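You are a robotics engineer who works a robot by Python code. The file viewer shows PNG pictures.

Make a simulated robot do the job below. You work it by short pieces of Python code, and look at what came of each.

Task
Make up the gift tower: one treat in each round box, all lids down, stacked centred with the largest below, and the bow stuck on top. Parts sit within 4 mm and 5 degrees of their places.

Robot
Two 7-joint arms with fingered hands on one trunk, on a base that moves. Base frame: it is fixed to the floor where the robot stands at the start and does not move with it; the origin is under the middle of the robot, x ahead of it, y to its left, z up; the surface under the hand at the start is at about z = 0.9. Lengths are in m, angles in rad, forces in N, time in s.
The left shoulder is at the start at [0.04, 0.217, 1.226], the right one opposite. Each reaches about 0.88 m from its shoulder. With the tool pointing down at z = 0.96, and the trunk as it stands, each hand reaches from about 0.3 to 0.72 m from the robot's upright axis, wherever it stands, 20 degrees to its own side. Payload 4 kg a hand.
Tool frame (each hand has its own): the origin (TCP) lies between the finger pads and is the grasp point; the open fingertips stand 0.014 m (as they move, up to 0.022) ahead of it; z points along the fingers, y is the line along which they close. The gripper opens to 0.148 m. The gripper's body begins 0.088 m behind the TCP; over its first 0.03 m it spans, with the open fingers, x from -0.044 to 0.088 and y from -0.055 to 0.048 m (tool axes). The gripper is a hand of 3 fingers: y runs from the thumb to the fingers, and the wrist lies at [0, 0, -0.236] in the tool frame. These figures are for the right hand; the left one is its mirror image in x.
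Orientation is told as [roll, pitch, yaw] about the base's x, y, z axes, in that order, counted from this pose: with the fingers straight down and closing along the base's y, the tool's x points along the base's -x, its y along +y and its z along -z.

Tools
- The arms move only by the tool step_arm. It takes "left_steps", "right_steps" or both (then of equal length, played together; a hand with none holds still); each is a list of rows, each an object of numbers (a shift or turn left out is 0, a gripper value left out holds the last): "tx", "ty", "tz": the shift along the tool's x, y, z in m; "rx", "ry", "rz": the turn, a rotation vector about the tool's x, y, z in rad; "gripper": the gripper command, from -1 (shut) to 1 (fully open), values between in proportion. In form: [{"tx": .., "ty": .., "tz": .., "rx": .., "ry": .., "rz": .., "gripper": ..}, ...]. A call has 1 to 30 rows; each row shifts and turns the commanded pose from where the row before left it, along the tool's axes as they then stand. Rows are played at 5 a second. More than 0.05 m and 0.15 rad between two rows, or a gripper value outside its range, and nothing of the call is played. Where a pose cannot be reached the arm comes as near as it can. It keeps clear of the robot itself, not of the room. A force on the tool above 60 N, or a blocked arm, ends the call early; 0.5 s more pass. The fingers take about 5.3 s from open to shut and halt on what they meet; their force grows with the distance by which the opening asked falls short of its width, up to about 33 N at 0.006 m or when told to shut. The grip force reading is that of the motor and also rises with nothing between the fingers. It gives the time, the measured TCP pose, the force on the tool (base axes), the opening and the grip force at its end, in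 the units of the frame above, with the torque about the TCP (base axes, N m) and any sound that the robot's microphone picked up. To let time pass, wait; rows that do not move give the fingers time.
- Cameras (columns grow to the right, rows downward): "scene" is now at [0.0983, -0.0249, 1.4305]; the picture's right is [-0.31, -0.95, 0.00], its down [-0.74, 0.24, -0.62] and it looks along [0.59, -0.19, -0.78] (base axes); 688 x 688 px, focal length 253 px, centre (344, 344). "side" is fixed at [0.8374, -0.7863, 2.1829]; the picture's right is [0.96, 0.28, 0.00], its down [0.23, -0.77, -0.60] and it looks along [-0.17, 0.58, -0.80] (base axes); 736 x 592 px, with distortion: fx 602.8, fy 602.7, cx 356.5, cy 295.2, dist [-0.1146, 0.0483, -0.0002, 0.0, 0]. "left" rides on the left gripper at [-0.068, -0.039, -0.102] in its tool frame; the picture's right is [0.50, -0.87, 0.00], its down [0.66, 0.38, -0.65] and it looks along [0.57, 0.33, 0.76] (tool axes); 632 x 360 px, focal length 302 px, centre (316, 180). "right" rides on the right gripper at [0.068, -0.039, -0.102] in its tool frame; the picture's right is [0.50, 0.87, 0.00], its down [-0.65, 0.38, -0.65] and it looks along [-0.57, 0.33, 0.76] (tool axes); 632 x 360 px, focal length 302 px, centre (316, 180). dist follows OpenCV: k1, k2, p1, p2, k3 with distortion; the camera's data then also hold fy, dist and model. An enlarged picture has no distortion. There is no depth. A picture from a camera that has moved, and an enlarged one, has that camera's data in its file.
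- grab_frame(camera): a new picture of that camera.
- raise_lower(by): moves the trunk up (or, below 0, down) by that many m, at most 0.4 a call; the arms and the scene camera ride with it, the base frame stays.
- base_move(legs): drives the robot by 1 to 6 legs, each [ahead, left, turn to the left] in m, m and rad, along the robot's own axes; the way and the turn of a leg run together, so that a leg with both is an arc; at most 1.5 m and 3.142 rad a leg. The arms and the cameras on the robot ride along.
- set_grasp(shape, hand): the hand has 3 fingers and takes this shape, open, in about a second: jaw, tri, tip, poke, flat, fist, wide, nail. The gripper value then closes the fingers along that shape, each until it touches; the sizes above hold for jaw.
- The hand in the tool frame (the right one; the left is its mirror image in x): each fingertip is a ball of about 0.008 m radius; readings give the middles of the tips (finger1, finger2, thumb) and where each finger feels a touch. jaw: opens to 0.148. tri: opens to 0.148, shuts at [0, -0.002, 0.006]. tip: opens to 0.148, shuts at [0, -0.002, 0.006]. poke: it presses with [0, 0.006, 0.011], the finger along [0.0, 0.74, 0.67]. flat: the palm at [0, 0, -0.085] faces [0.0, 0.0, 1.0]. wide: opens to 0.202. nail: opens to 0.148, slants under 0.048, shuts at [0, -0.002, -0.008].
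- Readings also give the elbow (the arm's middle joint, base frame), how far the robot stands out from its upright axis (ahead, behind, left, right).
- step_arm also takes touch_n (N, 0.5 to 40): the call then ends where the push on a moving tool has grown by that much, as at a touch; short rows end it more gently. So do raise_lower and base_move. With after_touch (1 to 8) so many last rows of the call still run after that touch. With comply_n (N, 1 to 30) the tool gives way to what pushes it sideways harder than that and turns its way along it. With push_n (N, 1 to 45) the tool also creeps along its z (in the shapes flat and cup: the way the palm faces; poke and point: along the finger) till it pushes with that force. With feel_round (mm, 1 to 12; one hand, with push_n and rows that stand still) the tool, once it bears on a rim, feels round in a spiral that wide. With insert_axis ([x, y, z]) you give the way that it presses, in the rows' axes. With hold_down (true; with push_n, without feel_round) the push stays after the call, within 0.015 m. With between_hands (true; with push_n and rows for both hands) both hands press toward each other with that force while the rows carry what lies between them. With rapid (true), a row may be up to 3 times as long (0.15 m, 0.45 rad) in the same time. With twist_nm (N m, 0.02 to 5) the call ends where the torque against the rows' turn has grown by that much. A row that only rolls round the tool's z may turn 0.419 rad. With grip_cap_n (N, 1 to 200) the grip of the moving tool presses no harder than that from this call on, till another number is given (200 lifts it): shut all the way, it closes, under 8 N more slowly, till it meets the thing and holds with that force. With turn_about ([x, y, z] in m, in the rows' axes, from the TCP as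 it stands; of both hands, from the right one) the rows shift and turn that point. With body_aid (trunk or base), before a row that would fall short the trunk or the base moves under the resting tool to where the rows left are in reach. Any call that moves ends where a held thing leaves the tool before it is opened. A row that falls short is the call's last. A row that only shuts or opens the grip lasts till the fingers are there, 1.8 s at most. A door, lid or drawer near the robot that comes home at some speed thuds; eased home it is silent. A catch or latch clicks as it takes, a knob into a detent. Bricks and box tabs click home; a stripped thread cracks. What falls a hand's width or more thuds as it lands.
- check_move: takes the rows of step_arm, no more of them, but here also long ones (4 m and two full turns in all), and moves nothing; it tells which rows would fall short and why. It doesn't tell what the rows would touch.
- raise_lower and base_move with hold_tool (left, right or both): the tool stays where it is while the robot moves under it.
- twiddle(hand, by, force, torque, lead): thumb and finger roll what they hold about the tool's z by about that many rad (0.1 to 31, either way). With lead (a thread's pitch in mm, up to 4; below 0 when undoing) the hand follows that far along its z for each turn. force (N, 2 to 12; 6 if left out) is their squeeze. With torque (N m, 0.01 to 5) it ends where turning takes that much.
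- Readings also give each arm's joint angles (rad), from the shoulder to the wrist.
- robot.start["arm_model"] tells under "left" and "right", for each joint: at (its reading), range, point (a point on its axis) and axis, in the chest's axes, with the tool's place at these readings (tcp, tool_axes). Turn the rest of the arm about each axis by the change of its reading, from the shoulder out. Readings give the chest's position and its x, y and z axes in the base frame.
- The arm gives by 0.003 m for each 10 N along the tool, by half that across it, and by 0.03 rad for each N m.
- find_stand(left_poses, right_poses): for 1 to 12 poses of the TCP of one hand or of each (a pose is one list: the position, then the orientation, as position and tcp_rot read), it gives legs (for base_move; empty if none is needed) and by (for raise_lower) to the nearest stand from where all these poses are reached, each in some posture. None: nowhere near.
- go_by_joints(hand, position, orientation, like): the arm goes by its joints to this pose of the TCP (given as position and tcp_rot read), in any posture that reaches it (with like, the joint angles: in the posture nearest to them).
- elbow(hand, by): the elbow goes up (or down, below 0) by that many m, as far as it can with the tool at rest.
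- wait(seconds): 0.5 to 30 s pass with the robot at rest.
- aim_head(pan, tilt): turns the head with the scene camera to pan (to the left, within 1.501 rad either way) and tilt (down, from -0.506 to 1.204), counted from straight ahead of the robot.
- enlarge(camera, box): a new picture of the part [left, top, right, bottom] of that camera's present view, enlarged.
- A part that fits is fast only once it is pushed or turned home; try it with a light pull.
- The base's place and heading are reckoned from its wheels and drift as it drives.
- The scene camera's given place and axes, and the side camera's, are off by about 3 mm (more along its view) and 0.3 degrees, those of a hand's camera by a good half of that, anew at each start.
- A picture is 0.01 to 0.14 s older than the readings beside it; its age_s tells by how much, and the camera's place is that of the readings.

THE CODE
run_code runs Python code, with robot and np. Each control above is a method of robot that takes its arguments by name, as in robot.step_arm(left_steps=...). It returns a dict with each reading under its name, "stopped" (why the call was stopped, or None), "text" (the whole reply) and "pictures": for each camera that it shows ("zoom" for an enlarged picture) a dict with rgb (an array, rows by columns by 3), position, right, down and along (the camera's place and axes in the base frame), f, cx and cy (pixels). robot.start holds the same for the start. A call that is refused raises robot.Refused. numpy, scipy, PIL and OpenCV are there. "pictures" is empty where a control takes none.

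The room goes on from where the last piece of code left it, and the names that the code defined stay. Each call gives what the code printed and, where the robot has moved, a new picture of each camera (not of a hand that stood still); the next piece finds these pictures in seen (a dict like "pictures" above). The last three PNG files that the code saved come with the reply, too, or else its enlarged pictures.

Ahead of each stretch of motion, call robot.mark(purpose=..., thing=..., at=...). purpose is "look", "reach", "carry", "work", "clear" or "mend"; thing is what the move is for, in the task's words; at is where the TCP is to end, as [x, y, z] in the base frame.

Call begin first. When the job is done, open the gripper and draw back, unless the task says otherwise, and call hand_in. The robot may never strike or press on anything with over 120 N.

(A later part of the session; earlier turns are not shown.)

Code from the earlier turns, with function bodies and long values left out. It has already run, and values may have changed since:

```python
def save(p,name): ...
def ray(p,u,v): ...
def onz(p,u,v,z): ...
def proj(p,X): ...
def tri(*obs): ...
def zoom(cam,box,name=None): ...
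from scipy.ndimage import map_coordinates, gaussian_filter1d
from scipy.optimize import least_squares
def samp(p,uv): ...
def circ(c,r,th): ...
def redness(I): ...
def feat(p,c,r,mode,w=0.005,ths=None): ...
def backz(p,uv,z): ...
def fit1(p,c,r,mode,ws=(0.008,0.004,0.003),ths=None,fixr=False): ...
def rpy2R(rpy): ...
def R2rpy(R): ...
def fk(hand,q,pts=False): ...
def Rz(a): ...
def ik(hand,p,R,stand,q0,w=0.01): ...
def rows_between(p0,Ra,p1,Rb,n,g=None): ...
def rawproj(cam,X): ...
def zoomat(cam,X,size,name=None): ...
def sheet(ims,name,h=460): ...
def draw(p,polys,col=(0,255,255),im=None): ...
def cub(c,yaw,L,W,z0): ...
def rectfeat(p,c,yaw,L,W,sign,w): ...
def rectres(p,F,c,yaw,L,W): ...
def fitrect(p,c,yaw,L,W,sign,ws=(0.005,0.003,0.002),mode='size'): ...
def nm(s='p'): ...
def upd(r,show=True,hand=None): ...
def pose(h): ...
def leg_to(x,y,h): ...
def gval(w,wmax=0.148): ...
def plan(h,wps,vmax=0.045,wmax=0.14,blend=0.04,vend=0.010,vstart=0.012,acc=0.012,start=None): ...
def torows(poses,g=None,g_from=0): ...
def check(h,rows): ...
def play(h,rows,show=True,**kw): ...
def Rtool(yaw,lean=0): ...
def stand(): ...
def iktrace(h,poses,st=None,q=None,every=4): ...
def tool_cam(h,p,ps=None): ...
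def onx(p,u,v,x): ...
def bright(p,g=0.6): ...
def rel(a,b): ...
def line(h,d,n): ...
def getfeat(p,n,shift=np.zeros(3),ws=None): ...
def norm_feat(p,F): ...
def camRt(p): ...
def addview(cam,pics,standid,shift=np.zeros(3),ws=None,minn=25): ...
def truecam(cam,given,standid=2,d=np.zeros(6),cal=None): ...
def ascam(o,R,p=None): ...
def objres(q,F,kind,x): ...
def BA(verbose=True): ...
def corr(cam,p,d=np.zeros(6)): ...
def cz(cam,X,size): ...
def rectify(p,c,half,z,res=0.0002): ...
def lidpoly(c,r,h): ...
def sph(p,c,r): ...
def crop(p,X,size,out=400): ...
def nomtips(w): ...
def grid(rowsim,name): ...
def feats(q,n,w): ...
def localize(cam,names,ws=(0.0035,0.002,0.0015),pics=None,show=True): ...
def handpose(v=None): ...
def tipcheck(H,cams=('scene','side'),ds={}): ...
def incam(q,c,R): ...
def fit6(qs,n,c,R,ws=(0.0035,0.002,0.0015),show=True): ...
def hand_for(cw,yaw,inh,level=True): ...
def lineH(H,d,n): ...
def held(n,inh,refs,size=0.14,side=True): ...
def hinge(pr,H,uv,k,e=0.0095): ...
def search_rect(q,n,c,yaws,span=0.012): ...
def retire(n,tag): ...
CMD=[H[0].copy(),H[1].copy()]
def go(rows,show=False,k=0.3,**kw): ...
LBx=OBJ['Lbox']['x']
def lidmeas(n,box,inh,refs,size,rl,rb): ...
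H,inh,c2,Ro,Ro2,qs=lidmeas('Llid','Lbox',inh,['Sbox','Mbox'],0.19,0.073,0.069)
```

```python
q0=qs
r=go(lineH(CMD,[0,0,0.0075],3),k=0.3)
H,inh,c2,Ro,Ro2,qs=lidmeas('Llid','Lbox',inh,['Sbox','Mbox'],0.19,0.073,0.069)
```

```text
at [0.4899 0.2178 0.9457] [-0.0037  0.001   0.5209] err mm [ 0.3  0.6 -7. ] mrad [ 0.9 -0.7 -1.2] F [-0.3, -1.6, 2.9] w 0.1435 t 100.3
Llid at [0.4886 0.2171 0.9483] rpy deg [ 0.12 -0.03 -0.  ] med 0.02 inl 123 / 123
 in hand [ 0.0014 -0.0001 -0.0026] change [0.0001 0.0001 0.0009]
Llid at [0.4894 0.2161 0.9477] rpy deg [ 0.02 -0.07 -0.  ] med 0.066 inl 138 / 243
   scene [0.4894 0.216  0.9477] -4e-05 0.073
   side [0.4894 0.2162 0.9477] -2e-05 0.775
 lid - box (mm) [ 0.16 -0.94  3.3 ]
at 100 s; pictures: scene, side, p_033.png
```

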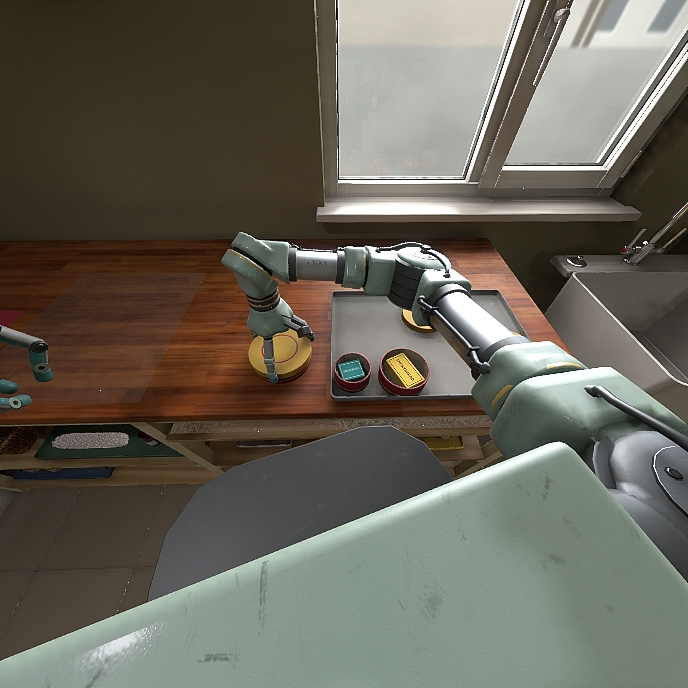

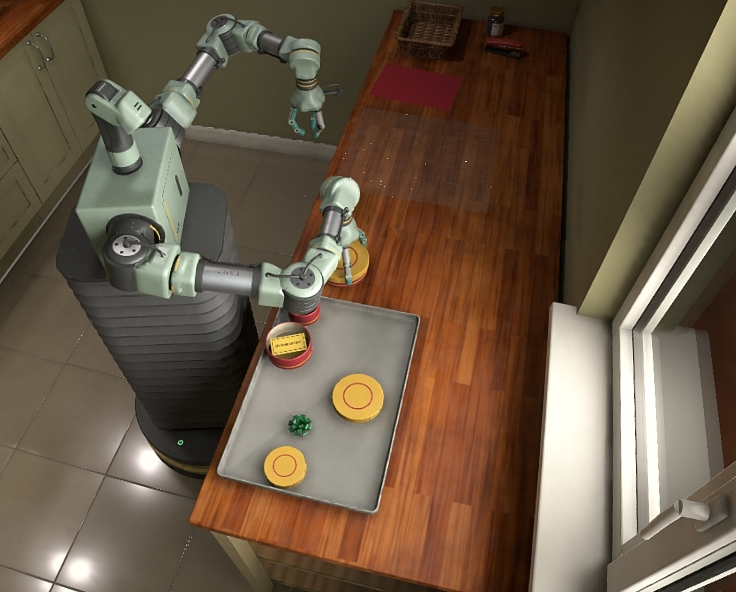

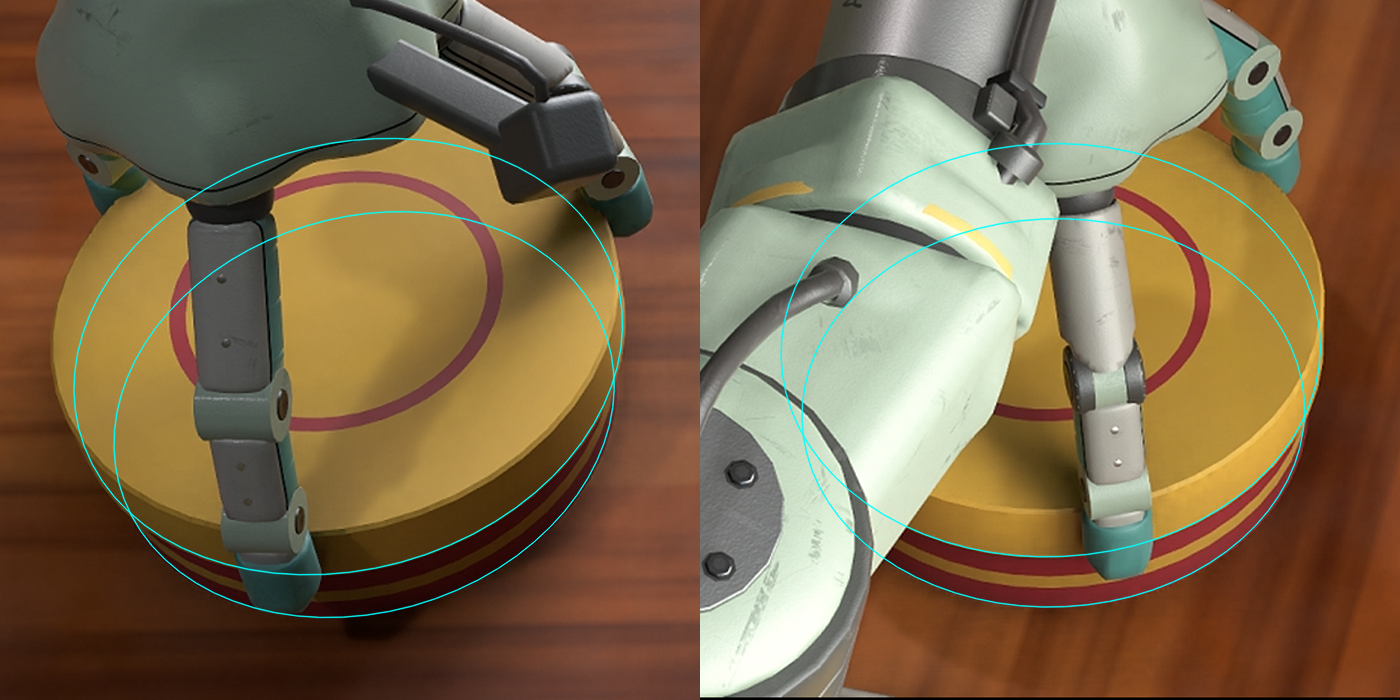

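```python
CMD[0][2]=0.9437
r=go(lineH(CMD,[0,0.0005,0.006],3),k=0.3)
H,inh,c2,Ro,Ro2,qs=lidmeas('Llid','Lbox',inh,['Sbox','Mbox'],0.19,0.073,0.069)
```

```text
at [0.4917 0.217  0.949 ] [-0.0055  0.0043  0.5232] err mm [ 2.  -0.9 -0.7] mrad [-2.5  1.5  1.4] F [0.3, -0.7, 0.0] w 0.1435 t 101.3
Llid at [0.4906 0.2163 0.9512] rpy deg [-0.07  0.23 -0.  ] med 0.018 inl 123 / 123
 in hand [ 0.0014 -0.0001 -0.0021] change [-0.0001  0.      0.0005]
Llid at [0.4903 0.2159 0.9514] rpy deg [-0.01  0.19 -0.  ] med 0.051 inl 138 / 243
   scene [0.4904 0.2158 0.9514] -0.00016 0.069
   side [0.4902 0.2159 0.9514] 6e-05 0.525
 lid - box (mm) [ 1.08 -1.12  6.92]
at 101 s; pictures: scene, right, side, p_034.png
```

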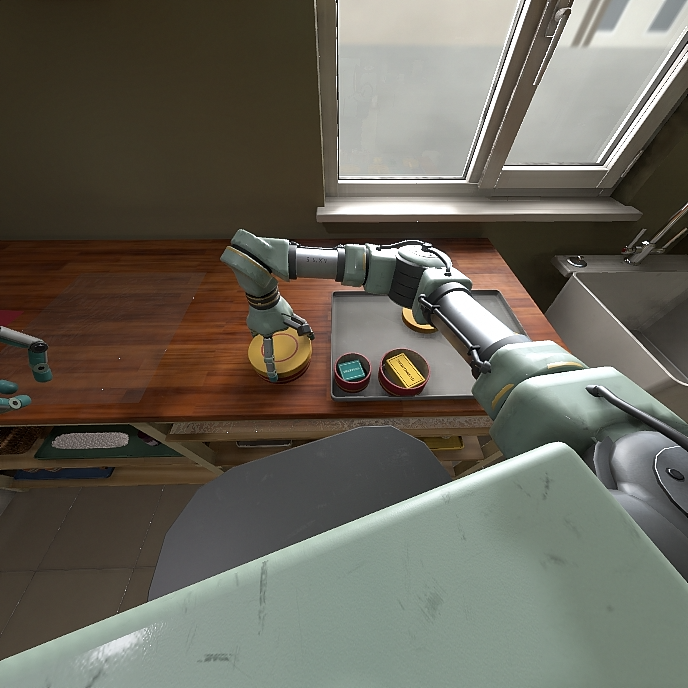

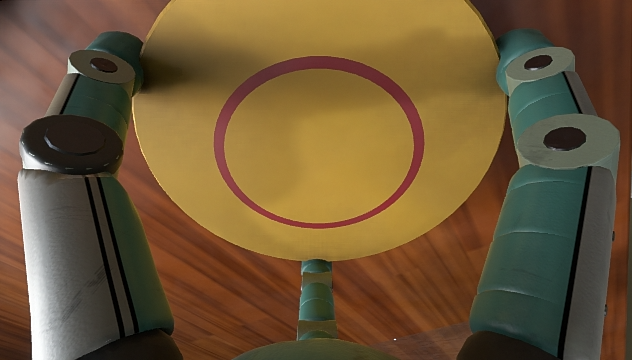

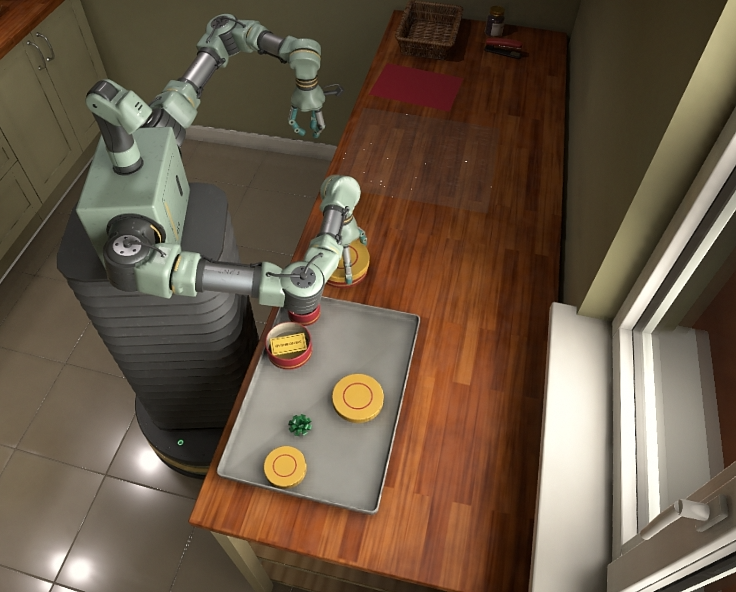

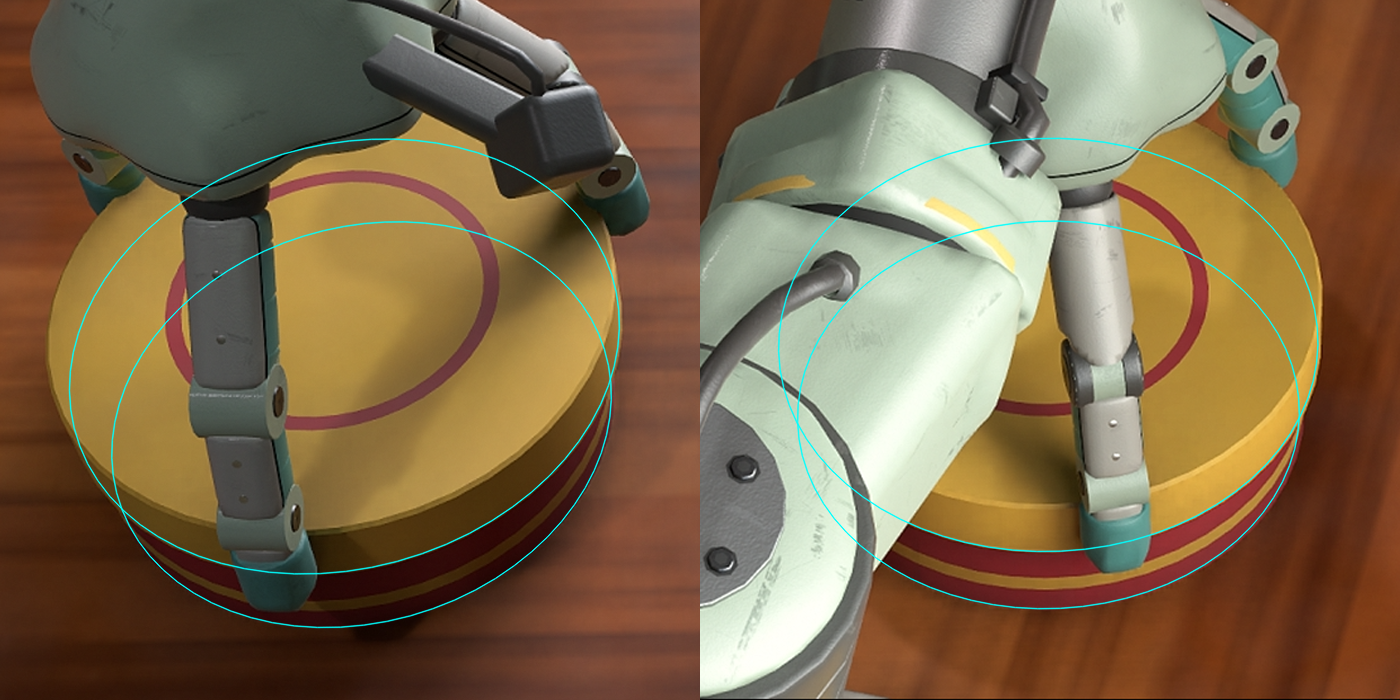

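```python
r=go(lineH(CMD,[-0.0004,0.0007,-0.0045],2),grip_cap_n=30)
z0=CMD[0][2]
r=go([{} for _ in range(8)],push_n=32,show=True,k=0)
H,inh,c2,Ro,Ro2,qs=lidmeas('Llid','Lbox',inh,['Sbox','Mbox'],0.19,0.073,0.069)
```

```text
at [0.4896 0.2172 0.9455] [-0.0047  0.0021  0.5217] err mm [-0.3 -1.1  0.5] mrad [-0.  -0.4 -0.5] F [-0.7, 0.2, 1.5] w 0.1429 t 101.9
t: 103.9
right_position: [0.4887, 0.2192, 0.9411]
right_tcp_rot: [0.002, -0.005, 0.521]
right_wrist_force: [-2.4, -1.7, 32.8]
right_mean force: [-0.19, -1.93, 23.87]
right_torque: [0.01, 0.05, -0.03]
right_gripper_width: 0.1426
right_gripper_force: 29.5
right_shape: wide
right_fingertips: [[0.0694, 0.0386, 0.0059], [-0.0668, 0.0375, 0.0062], [-0.0003, -0.0776, 0.0065]]
right_touch: [[0.0638, 0.0364, -0.0028], [-0.0628, 0.0357, 0.0001], [0.0008, -0.0734, -0.0031]]
right_joint angles: [1.36, 0.175, -1.41, 1.527, -2.487, 2.063, 2.018]
right_elbow: [0.4859, -0.0624, 1.1553]
right joints allow a turn about the tool's z of: [1.222, -5.236]
robot x, y, heading: [0.024, 0.0368, 0.341]
chest position: [0.026, 0.0428, 1.2248]
chest axes: [[0.9422, 0.3351, -0.001], [-0.3351, 0.9422, -0.0014], [0.0005, 0.0016, 1.0]]
at [0.4899 0.2198 0.9408] [ 0.0015 -0.0047  0.5222] err mm [0.1 1.8 0. ] mrad [ 8.7 -3.2  0.1] F [-2.4, -1.7, 32.8] w 0.1426 t 103.9
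Llid at [0.489  0.2193 0.9452] rpy deg [ 0.07 -0.01 -0.  ] med 0.024 inl 123 / 123
 in hand [ 0.001   0.     -0.0044] change [-0.0003  0.0001 -0.0023]
Llid at [0.4888 0.2181 0.9464] rpy deg [ 0.07 -0.01  0.  ] med 0.074 inl 140 / 238
   scene [0.4888 0.2181 0.9464] -1e-05 0.066
   side [0.4886 0.2181 0.9464] 0.00018 0.817
 lid - box (mm) [-0.41  1.06  1.93]
at 104 s; pictures: scene, right, side, p_035.png
```

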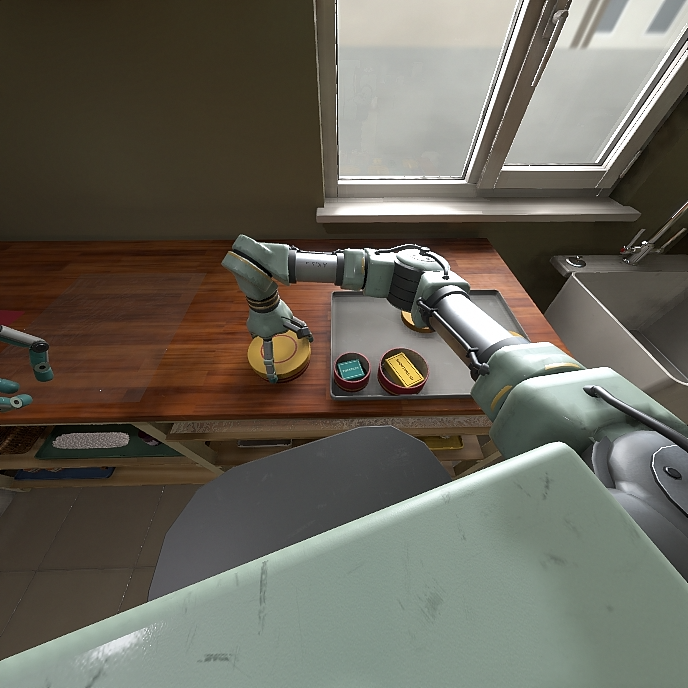

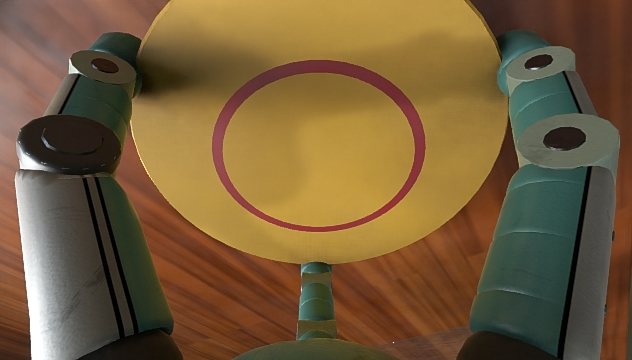

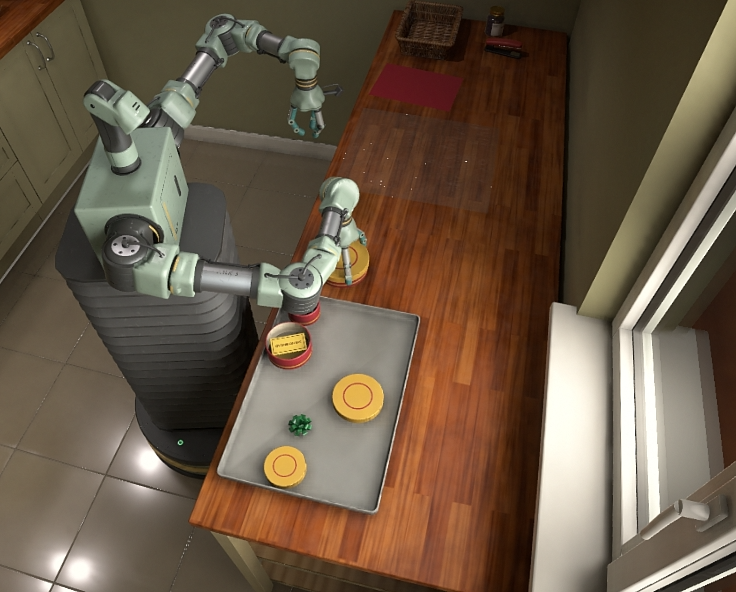

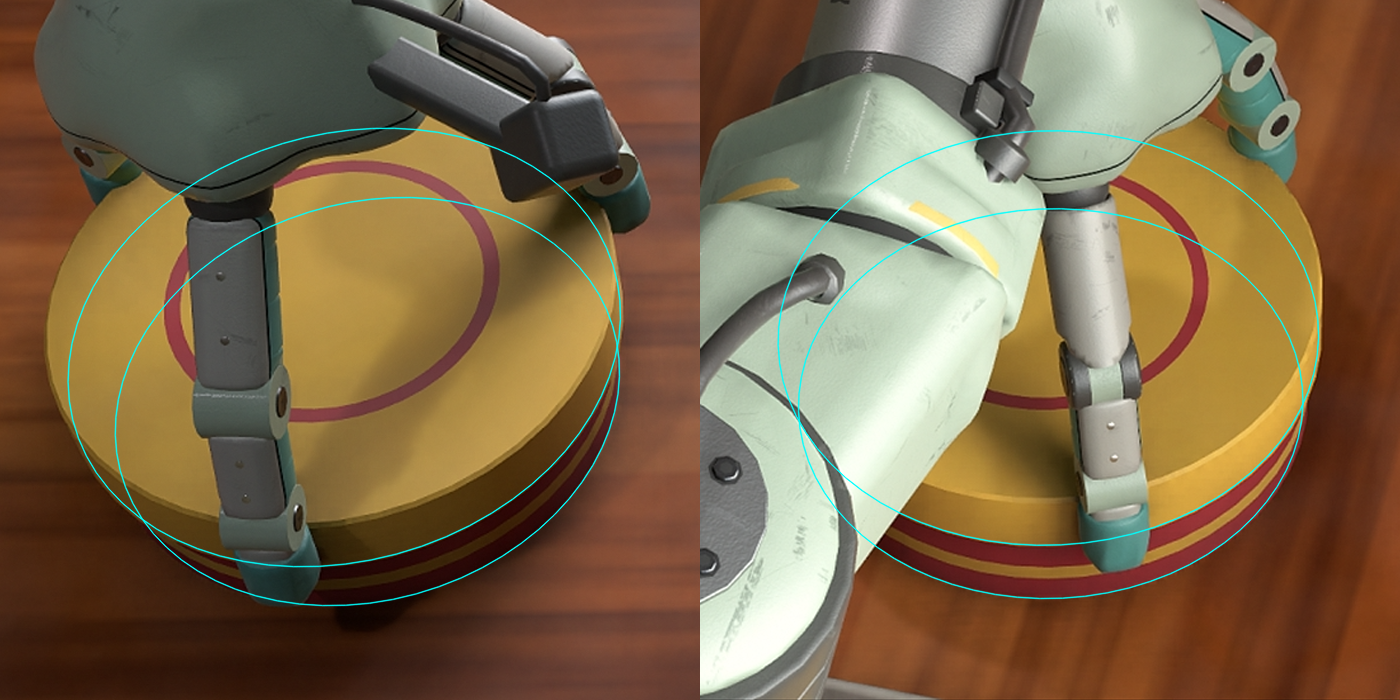

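```python
def unroll(q,c,r,z0,z1,t0=0,t1=360,res=0.0001):
    T,Z=np.meshgrid(np.radians(np.arange(t0,t1,0.2)),np.arange(z1,z0,-res))
    return np.nan_to_num(samp(q,proj(q,np.stack([c[0]+r*np.cos(T),c[1]+r*np.sin(T),Z],-1)))).astype(np.uint8)
def bandfeat(q,c,r,z,w=0.004,half=70):
    a=np.arctan2(*(q['position']-c)[1::-1]); out=[]; zz=np.linspace(z-w,z+w,81)
    for t in a+np.radians(np.linspace(-half,half,70)):
        X=np.stack([c[0]+r*np.cos(t)+0*zz,c[1]+r*np.sin(t)+0*zz,zz],-1); I=samp(q,proj(q,X))
        if np.isnan(I).any(): continue
        s=gaussian_filter1d((I[:,1]-I[:,2])/(I[:,0]+10),1.5)
        if s.max()<0.25 or max(s[0],s[-1])>0.1 or (I[:,0]<I[:,1]).any(): continue
        g=I[:,1]-I[:,2]; wg=np.clip(g-0.5*g.max(),0,None); out.append(proj(q,np.array([X[0,0],X[0,1],(wg*zz).sum()/wg.sum()])))
    return np.array(out)
def fitband(qs,c,r,z,free_z=True):
    c=np.array([c[0],c[1],z])
    for it in range(3):
        Fs=[bandfeat(q,c,r,c[2]) for q in qs]
        f=lambda x:np.concatenate([np.linalg.norm(backz(q,F,x[2] if free_z else z)[:,:2]-x[:2],axis=1)-r for q,F in zip(qs,Fs) if len(F)])
        s=least_squares(f,c,loss='cauchy',f_scale=0.0002,x_scale=0.001); c=s.x
    return c,[len(F) for F in Fs],round(np.median(abs(s.fun))*1000,3)
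vs=localize('scene',['Sbox','Mbox','Mlid'],ws=(0.005,0.004,0.003,0.002))
qsc=corr('scene',zoomat('scene',c2-[0,0,0.02],0.19),vs['d']); qsd=qs[2]
fit6([qsc,qsd],'Llid',c2,np.eye(3))
print('band now',fitband([qsc,qsd],LBx,0.069,0.910),'before',fitband(q0[1:],LBx,0.069,0.910))
print('side only',fitband([qsd],LBx,0.069,0.910,False),fitband([q0[2]],LBx,0.069,0.910,False))
grid([[unroll(q,LBx,0.069,0.895,0.94,130,390)] for q in (q0[2],qsd)],nm())
```

```text
scene Sbox inliers 120 / 120 med 0.071
  scene Mbox inliers 120 / 120 med 0.064
  scene Mlid inliers 7 / 116 med 1.822
 d [ 0.1 -0.8  0.3 -1.1 -0.   1.4]
Llid at [0.4888 0.218  0.9465] rpy deg [0.07 0.08 0.  ] med 0.062 inl 140 / 238
band now (array([0.4894, 0.2175, 0.9102]), [36, 38], np.float64(0.068)) before (array([0.4892, 0.2169, 0.9102]), [33, 37], np.float64(0.087))
side only (array([0.4896, 0.2177, 0.91  ]), [39], np.float64(0.084)) (array([0.4893, 0.2171, 0.91  ]), [37], np.float64(0.1))
at 104 s; pictures: p_036.png
```

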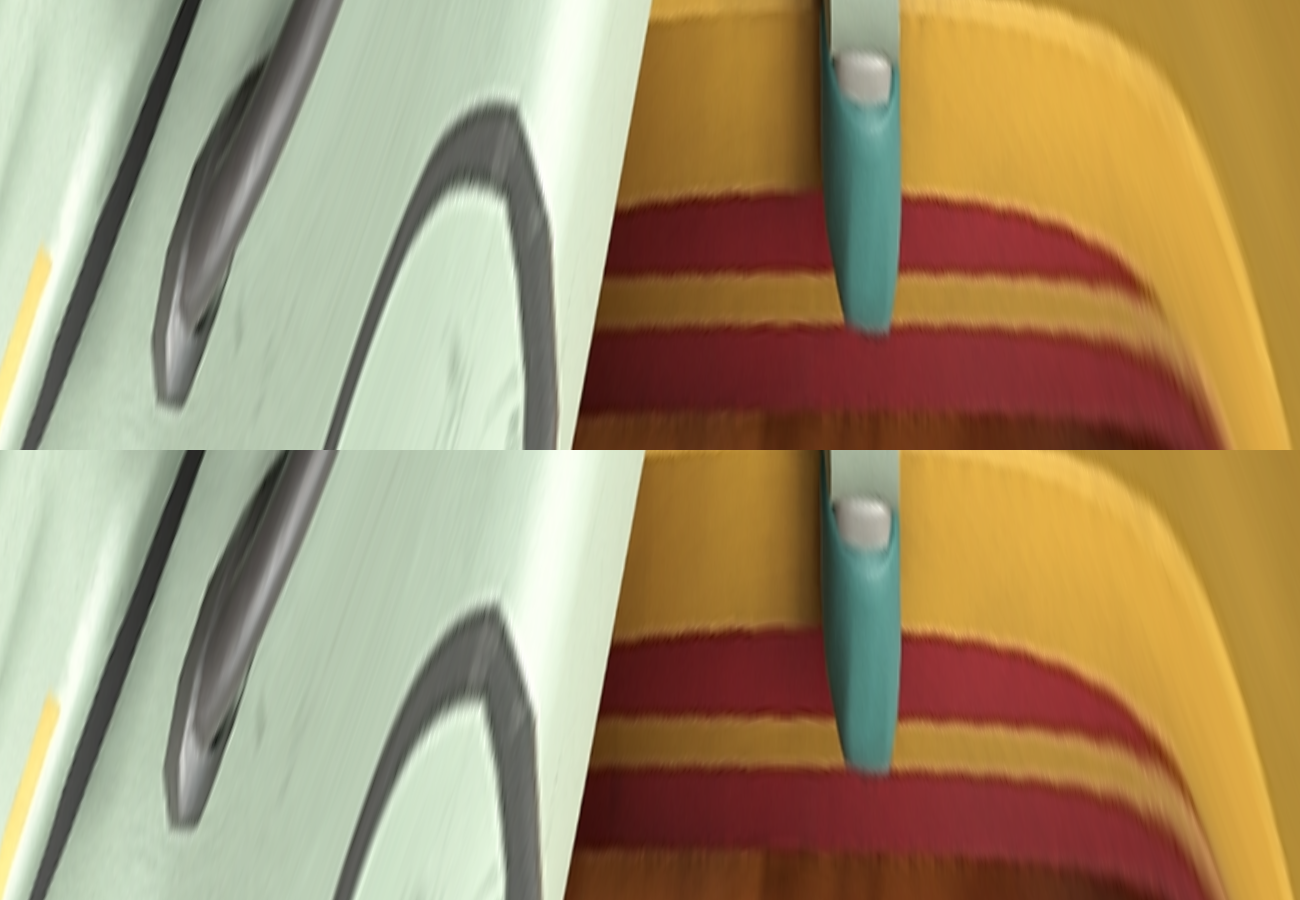

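```python
print([k for k in r.keys()])
CMD[0][2]=0.9435-0.0175
r=go(lineH(CMD,[0,0,0.0205],5),k=0.3)
H,inh,c2,Ro,Ro2,qs=lidmeas('Llid','Lbox',inh,['Sbox','Mbox'],0.19,0.073,0.069)
for z in (0.910,0.913,0.916):
    try: print(z,fitband(qs[1:],c2,0.069,z))
    except Exception as e: print(z,'none')
```

```text
['stopped', 'text', 't', 'left_position', 'left_tcp_rot', 'left_wrist_force', 'left_mean force', 'left_torque', 'left_gripper_width', 'left_gripper_force', 'left_shape', 'left_fingertips', 'left_joint angles', 'left_elbow', 'right_position', 'right_tcp_rot', 'right_wrist_force', 'right_mean force', 'right_torque', 'right_gripper_width', 'right_gripper_force', 'right_shape', 'right_fingertips', 'right_touch', 'right_joint angles', 'right_elbow', "right joints allow a turn about the tool's z of", 'trunk travel left (down, up)', 'robot x, y, heading', 'stands out', 'chest position', 'chest axes', 'head pan, tilt', 'pictures']
at [0.4908 0.2173 0.9447] [-0.0044  0.0055  0.5207] err mm [ 1.  -0.7 -1.8] mrad [-1.4  2.8 -1.4] F [-0.3, -0.1, 0.2] w 0.1426 t 105.2
Llid at [0.49   0.2168 0.9475] rpy deg [-0.29  0.2  -0.  ] med 0.019 inl 123 / 123
 in hand [ 0.001  -0.0001 -0.0028] change [-0.     -0.0001  0.0016]
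Llid at [0.4902 0.2168 0.9484] rpy deg [-0.23  0.06 -0.  ] med 0.075 inl 141 / 243
   scene [0.4903 0.2166 0.9484] -0.00013 0.089
   side [0.4903 0.2168 0.9484] -0.0001 0.72
 lid - box (mm) [ 1.   -0.28  3.94]
0.91 (array([0.4842, 0.2153, 0.9199]), [49, 0], np.float64(0.026))
0.913 (array([0.4907, 0.2156, 0.9136]), [6, 37], np.float64(0.096))
0.916 none
at 105 s; pictures: scene, right, side, p_037.png
```

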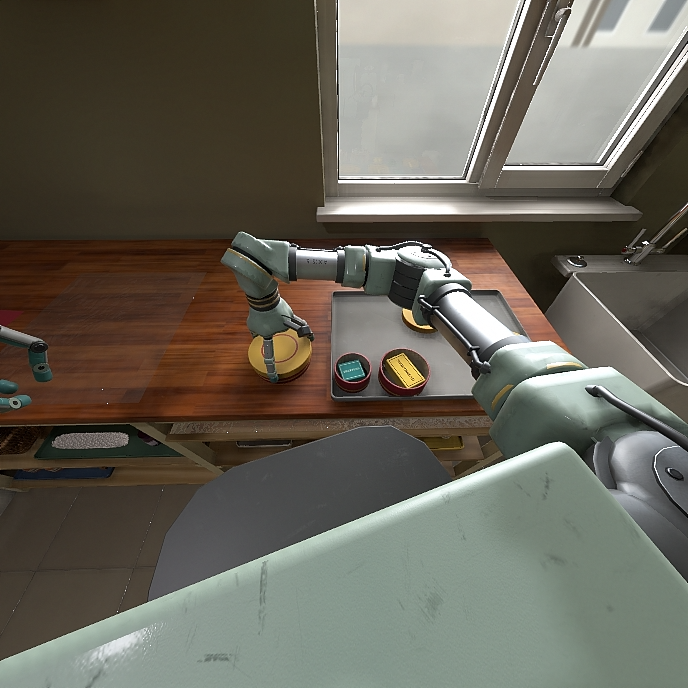

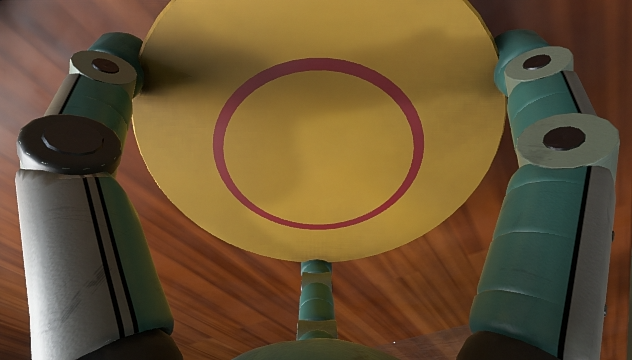

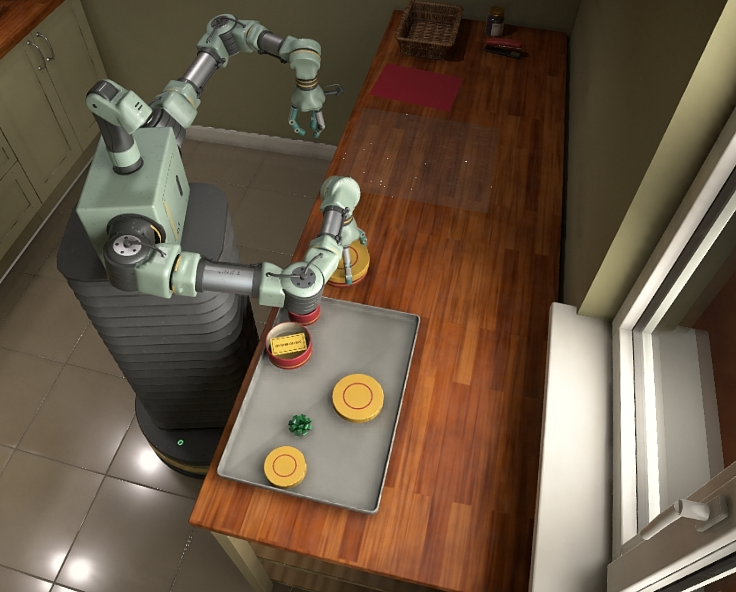

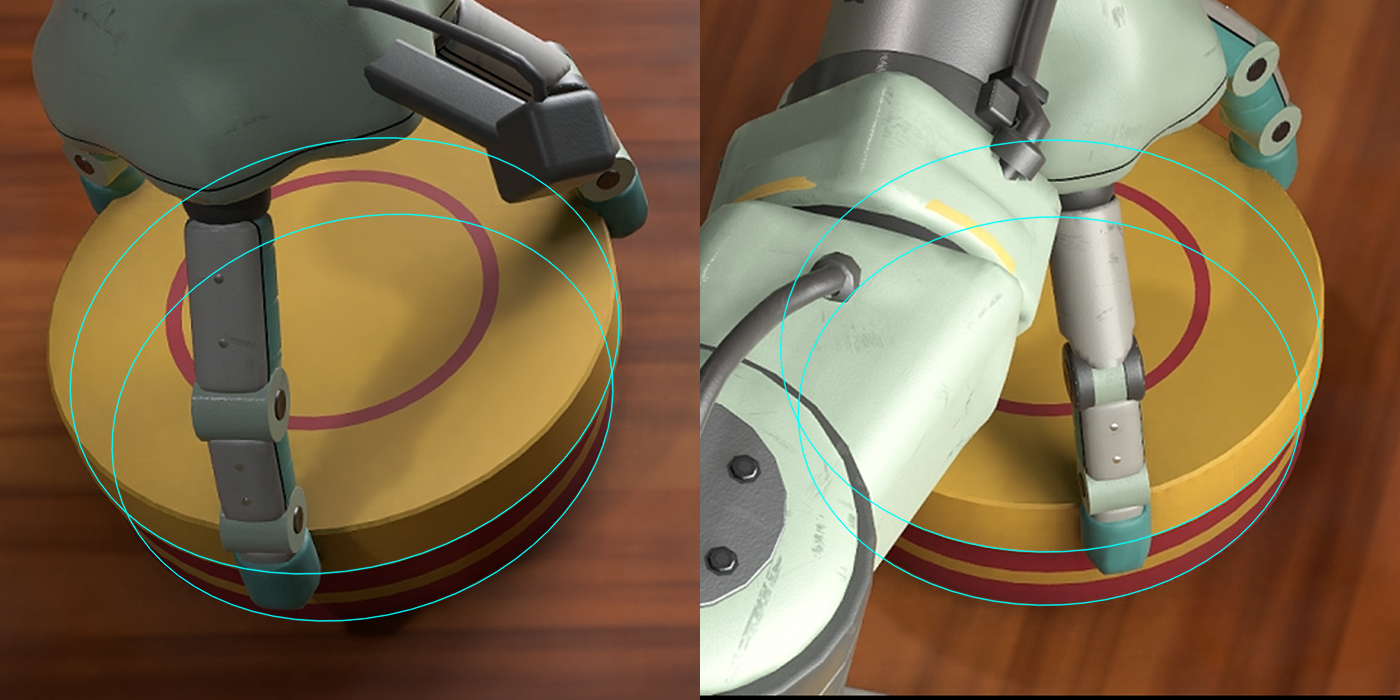

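```python
def bandfeat(q,c,r,z,w=0.0045,half=65):
    """lower edge of the yellow band (red below, yellow above)"""
    a=np.arctan2(*(q['position']-c)[1::-1]); out=[]; zz=np.linspace(z-w,z+w,91)
    for t in a+np.radians(np.linspace(-half,half,80)):
        X=np.stack([c[0]+r*np.cos(t)+0*zz,c[1]+r*np.sin(t)+0*zz,zz],-1); I=samp(q,proj(q,X))
        if np.isnan(I).any() or (I[:,0]<I[:,1]).any(): continue
        g=gaussian_filter1d(I[:,1],2.5,order=1); k=np.argmax(g)
        if k<3 or k>87 or g[k]<0.8: continue
        kk=k+0.5*(g[k-1]-g[k+1])/(g[k-1]-2*g[k]+g[k+1]); out.append(proj(q,np.array([X[0,0],X[0,1],np.interp(kk,np.arange(91),zz)])))
    return np.array(out)
print('16 N ',fitband(q0[1:],LBx,0.069,0.9078))
print('32 N ',fitband([qsc,qsd],LBx,0.069,0.9078))
print('now  ',fitband(qs[1:],[0.4905,0.2168],0.069,0.909))
grid([[unroll(q,cc,0.069,0.895,0.93,140,280),unroll(p,cc,0.069,0.895,0.93,230,370)] for q,p,cc in ((q0[1],q0[2],LBx),(qsc,qsd,LBx),(qs[1],qs[2],LBx))],nm())
```

```text
16 N  (array([0.4892, 0.217 , 0.9074]), [70, 57], np.float64(0.167))
32 N  (array([0.4895, 0.2178, 0.9073]), [70, 58], np.float64(0.16))
now   (array([0.4897, 0.2182, 0.9074]), [72, 57], np.float64(0.147))
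at 105 s; pictures: p_038.png
```

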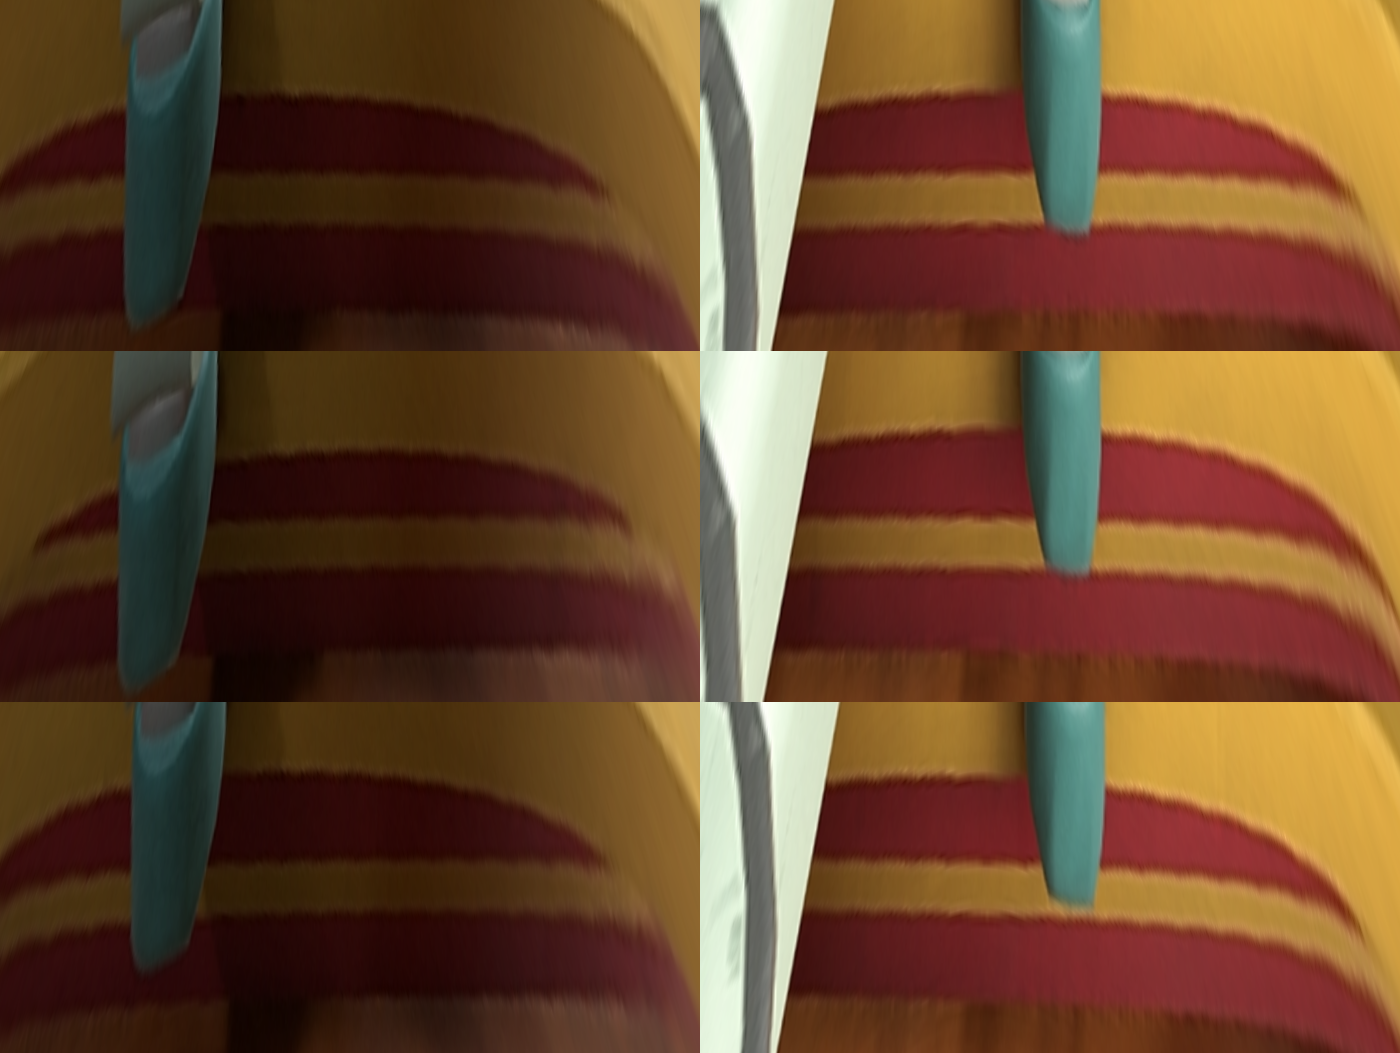

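```python
r=go(lineH(CMD,[-0.0001,0.0009,-0.0003],1)+lineH(CMD,[0,0,-0.005],3),touch_n=5,show=True)
H,inh,c2,Ro,Ro2,qs=lidmeas('Llid','Lbox',inh,['Sbox','Mbox'],0.19,0.073,0.069)
print('band',fitband(qs[1:],[0.4897,0.2182],0.069,0.9078))
```

```text
t: 106.6
right_position: [0.4902, 0.219, 0.9451]
right_tcp_rot: [-0.002, 0.0, 0.52]
right_wrist_force: [0.0, -0.7, 1.8]
right_torque: [0.1, -0.07, -0.02]
right_gripper_width: 0.1426
right_gripper_force: 30.3
right_shape: wide
right_fingertips: [[0.0688, 0.0379, 0.0064], [-0.0667, 0.0382, 0.0068], [-0.0003, -0.0776, 0.0065]]
right_touch: [[0.0645, 0.0367, -0.0004], [-0.0628, 0.0358, 0.0004], [0.0, -0.0731, -0.0008]]
right_joint angles: [1.372, 0.176, -1.414, 1.538, -2.48, 2.073, 2.025]
right_elbow: [0.4865, -0.0632, 1.1566]
right joints allow a turn about the tool's z of: [1.222, -5.236]
robot x, y, heading: [0.024, 0.0367, 0.341]
chest position: [0.0304, 0.0454, 1.225]
chest axes: [[0.9422, 0.3351, -0.0044], [-0.3351, 0.9422, -0.0016], [0.0036, 0.003, 1.0]]
stopped in row 4 (right hand): the force on the tool changed by as much as was asked; the commanded pose now lies on the row's line, as far along as the tool got
STOPPED stopped in row 4 (right hand): the force on the tool changed by as much as was asked; the commanded pose now lies on the row's line, as far along as the tool got
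at [0.4901 0.2178 0.9448] [-0.0029  0.0007  0.5216] err mm [ 0.1 -0.8  0. ] mrad [ 2.7 -1.5 -0. ] F [0.0, -0.7, 1.8] w 0.1426 t 106.6
Llid at [0.4893 0.2172 0.9478] rpy deg [ 0.02 -0.07 -0.  ] med 0.018 inl 123 / 123
 in hand [ 0.001  -0.0001 -0.0029] change [ 0.     -0.0001 -0.0001]
Llid at [0.4897 0.2176 0.9478] rpy deg [ 0.05 -0.    0.  ] med 0.072 inl 137 / 243
   scene [0.4898 0.2175 0.9478] -6e-05 0.084
   side [0.4894 0.2176 0.9478] 0.00029 0.982
 lid - box (mm) [0.51 0.52 3.36]
band (array([0.4898, 0.2181, 0.9075]), [71, 57], np.float64(0.154))
at 107 s; pictures: scene, side, p_039.png
```

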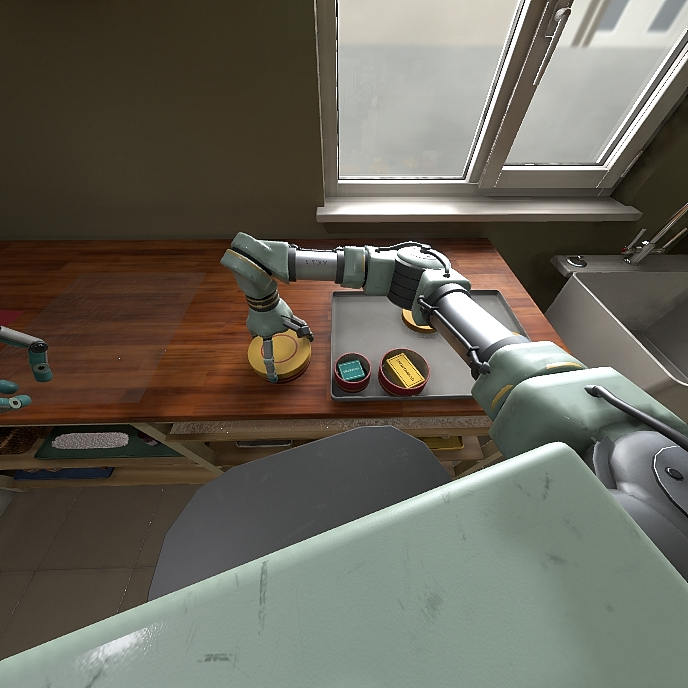

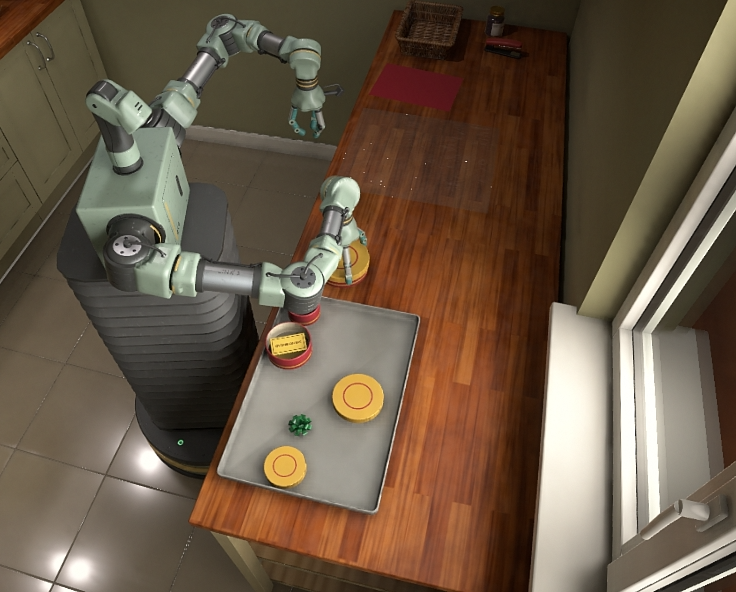

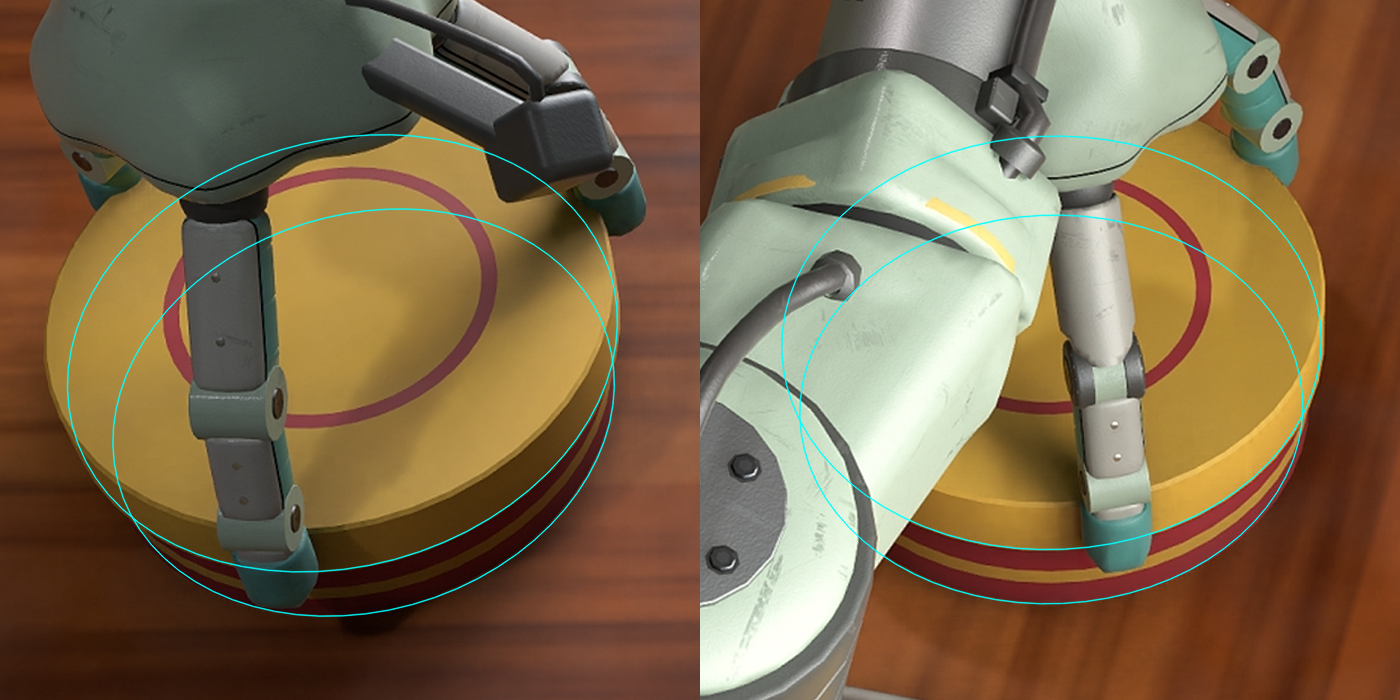

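```python
q1=qs
r=go(lineH(CMD,[0,0,0.0065],3)+[{},{},{}]); print(r.get('right_mean force'))
H,inh,c2,Ro,Ro2,qs=lidmeas('Llid','Lbox',inh,['Sbox','Mbox'],0.19,0.073,0.069)
grid([[unroll(q,LBx,0.069,0.895,0.935,140,280),unroll(p,LBx,0.069,0.895,0.935,230,370)] for q,p in (q1[1:],qs[1:])],nm())
```

```text
at [0.4908 0.2186 0.9527] [-0.0046  0.0037  0.5226] err mm [0.7 0.1 1.3] mrad [-1.1  0.7  1. ] F [0.4, -0.1, 0.2] w 0.1426 t 107.9
[-0.01, -0.1, -0.45]
Llid at [0.49   0.218  0.9555] rpy deg [-0.24  0.08 -0.  ] med 0.02 inl 123 / 123
 in hand [ 0.001  -0.0001 -0.0028] change [-0.      0.0001  0.0001]
Llid at [0.4897 0.2184 0.955 ] rpy deg [-0.22  0.17 -0.  ] med 0.066 inl 137 / 243
   scene [0.4898 0.2182 0.955 ] -0.00017 0.071
   side [0.4897 0.2183 0.955 ] -6e-05 0.726
 lid - box (mm) [ 0.46  1.31 10.61]
at 108 s; pictures: scene, right, side, p_040.png, p_041.png
```

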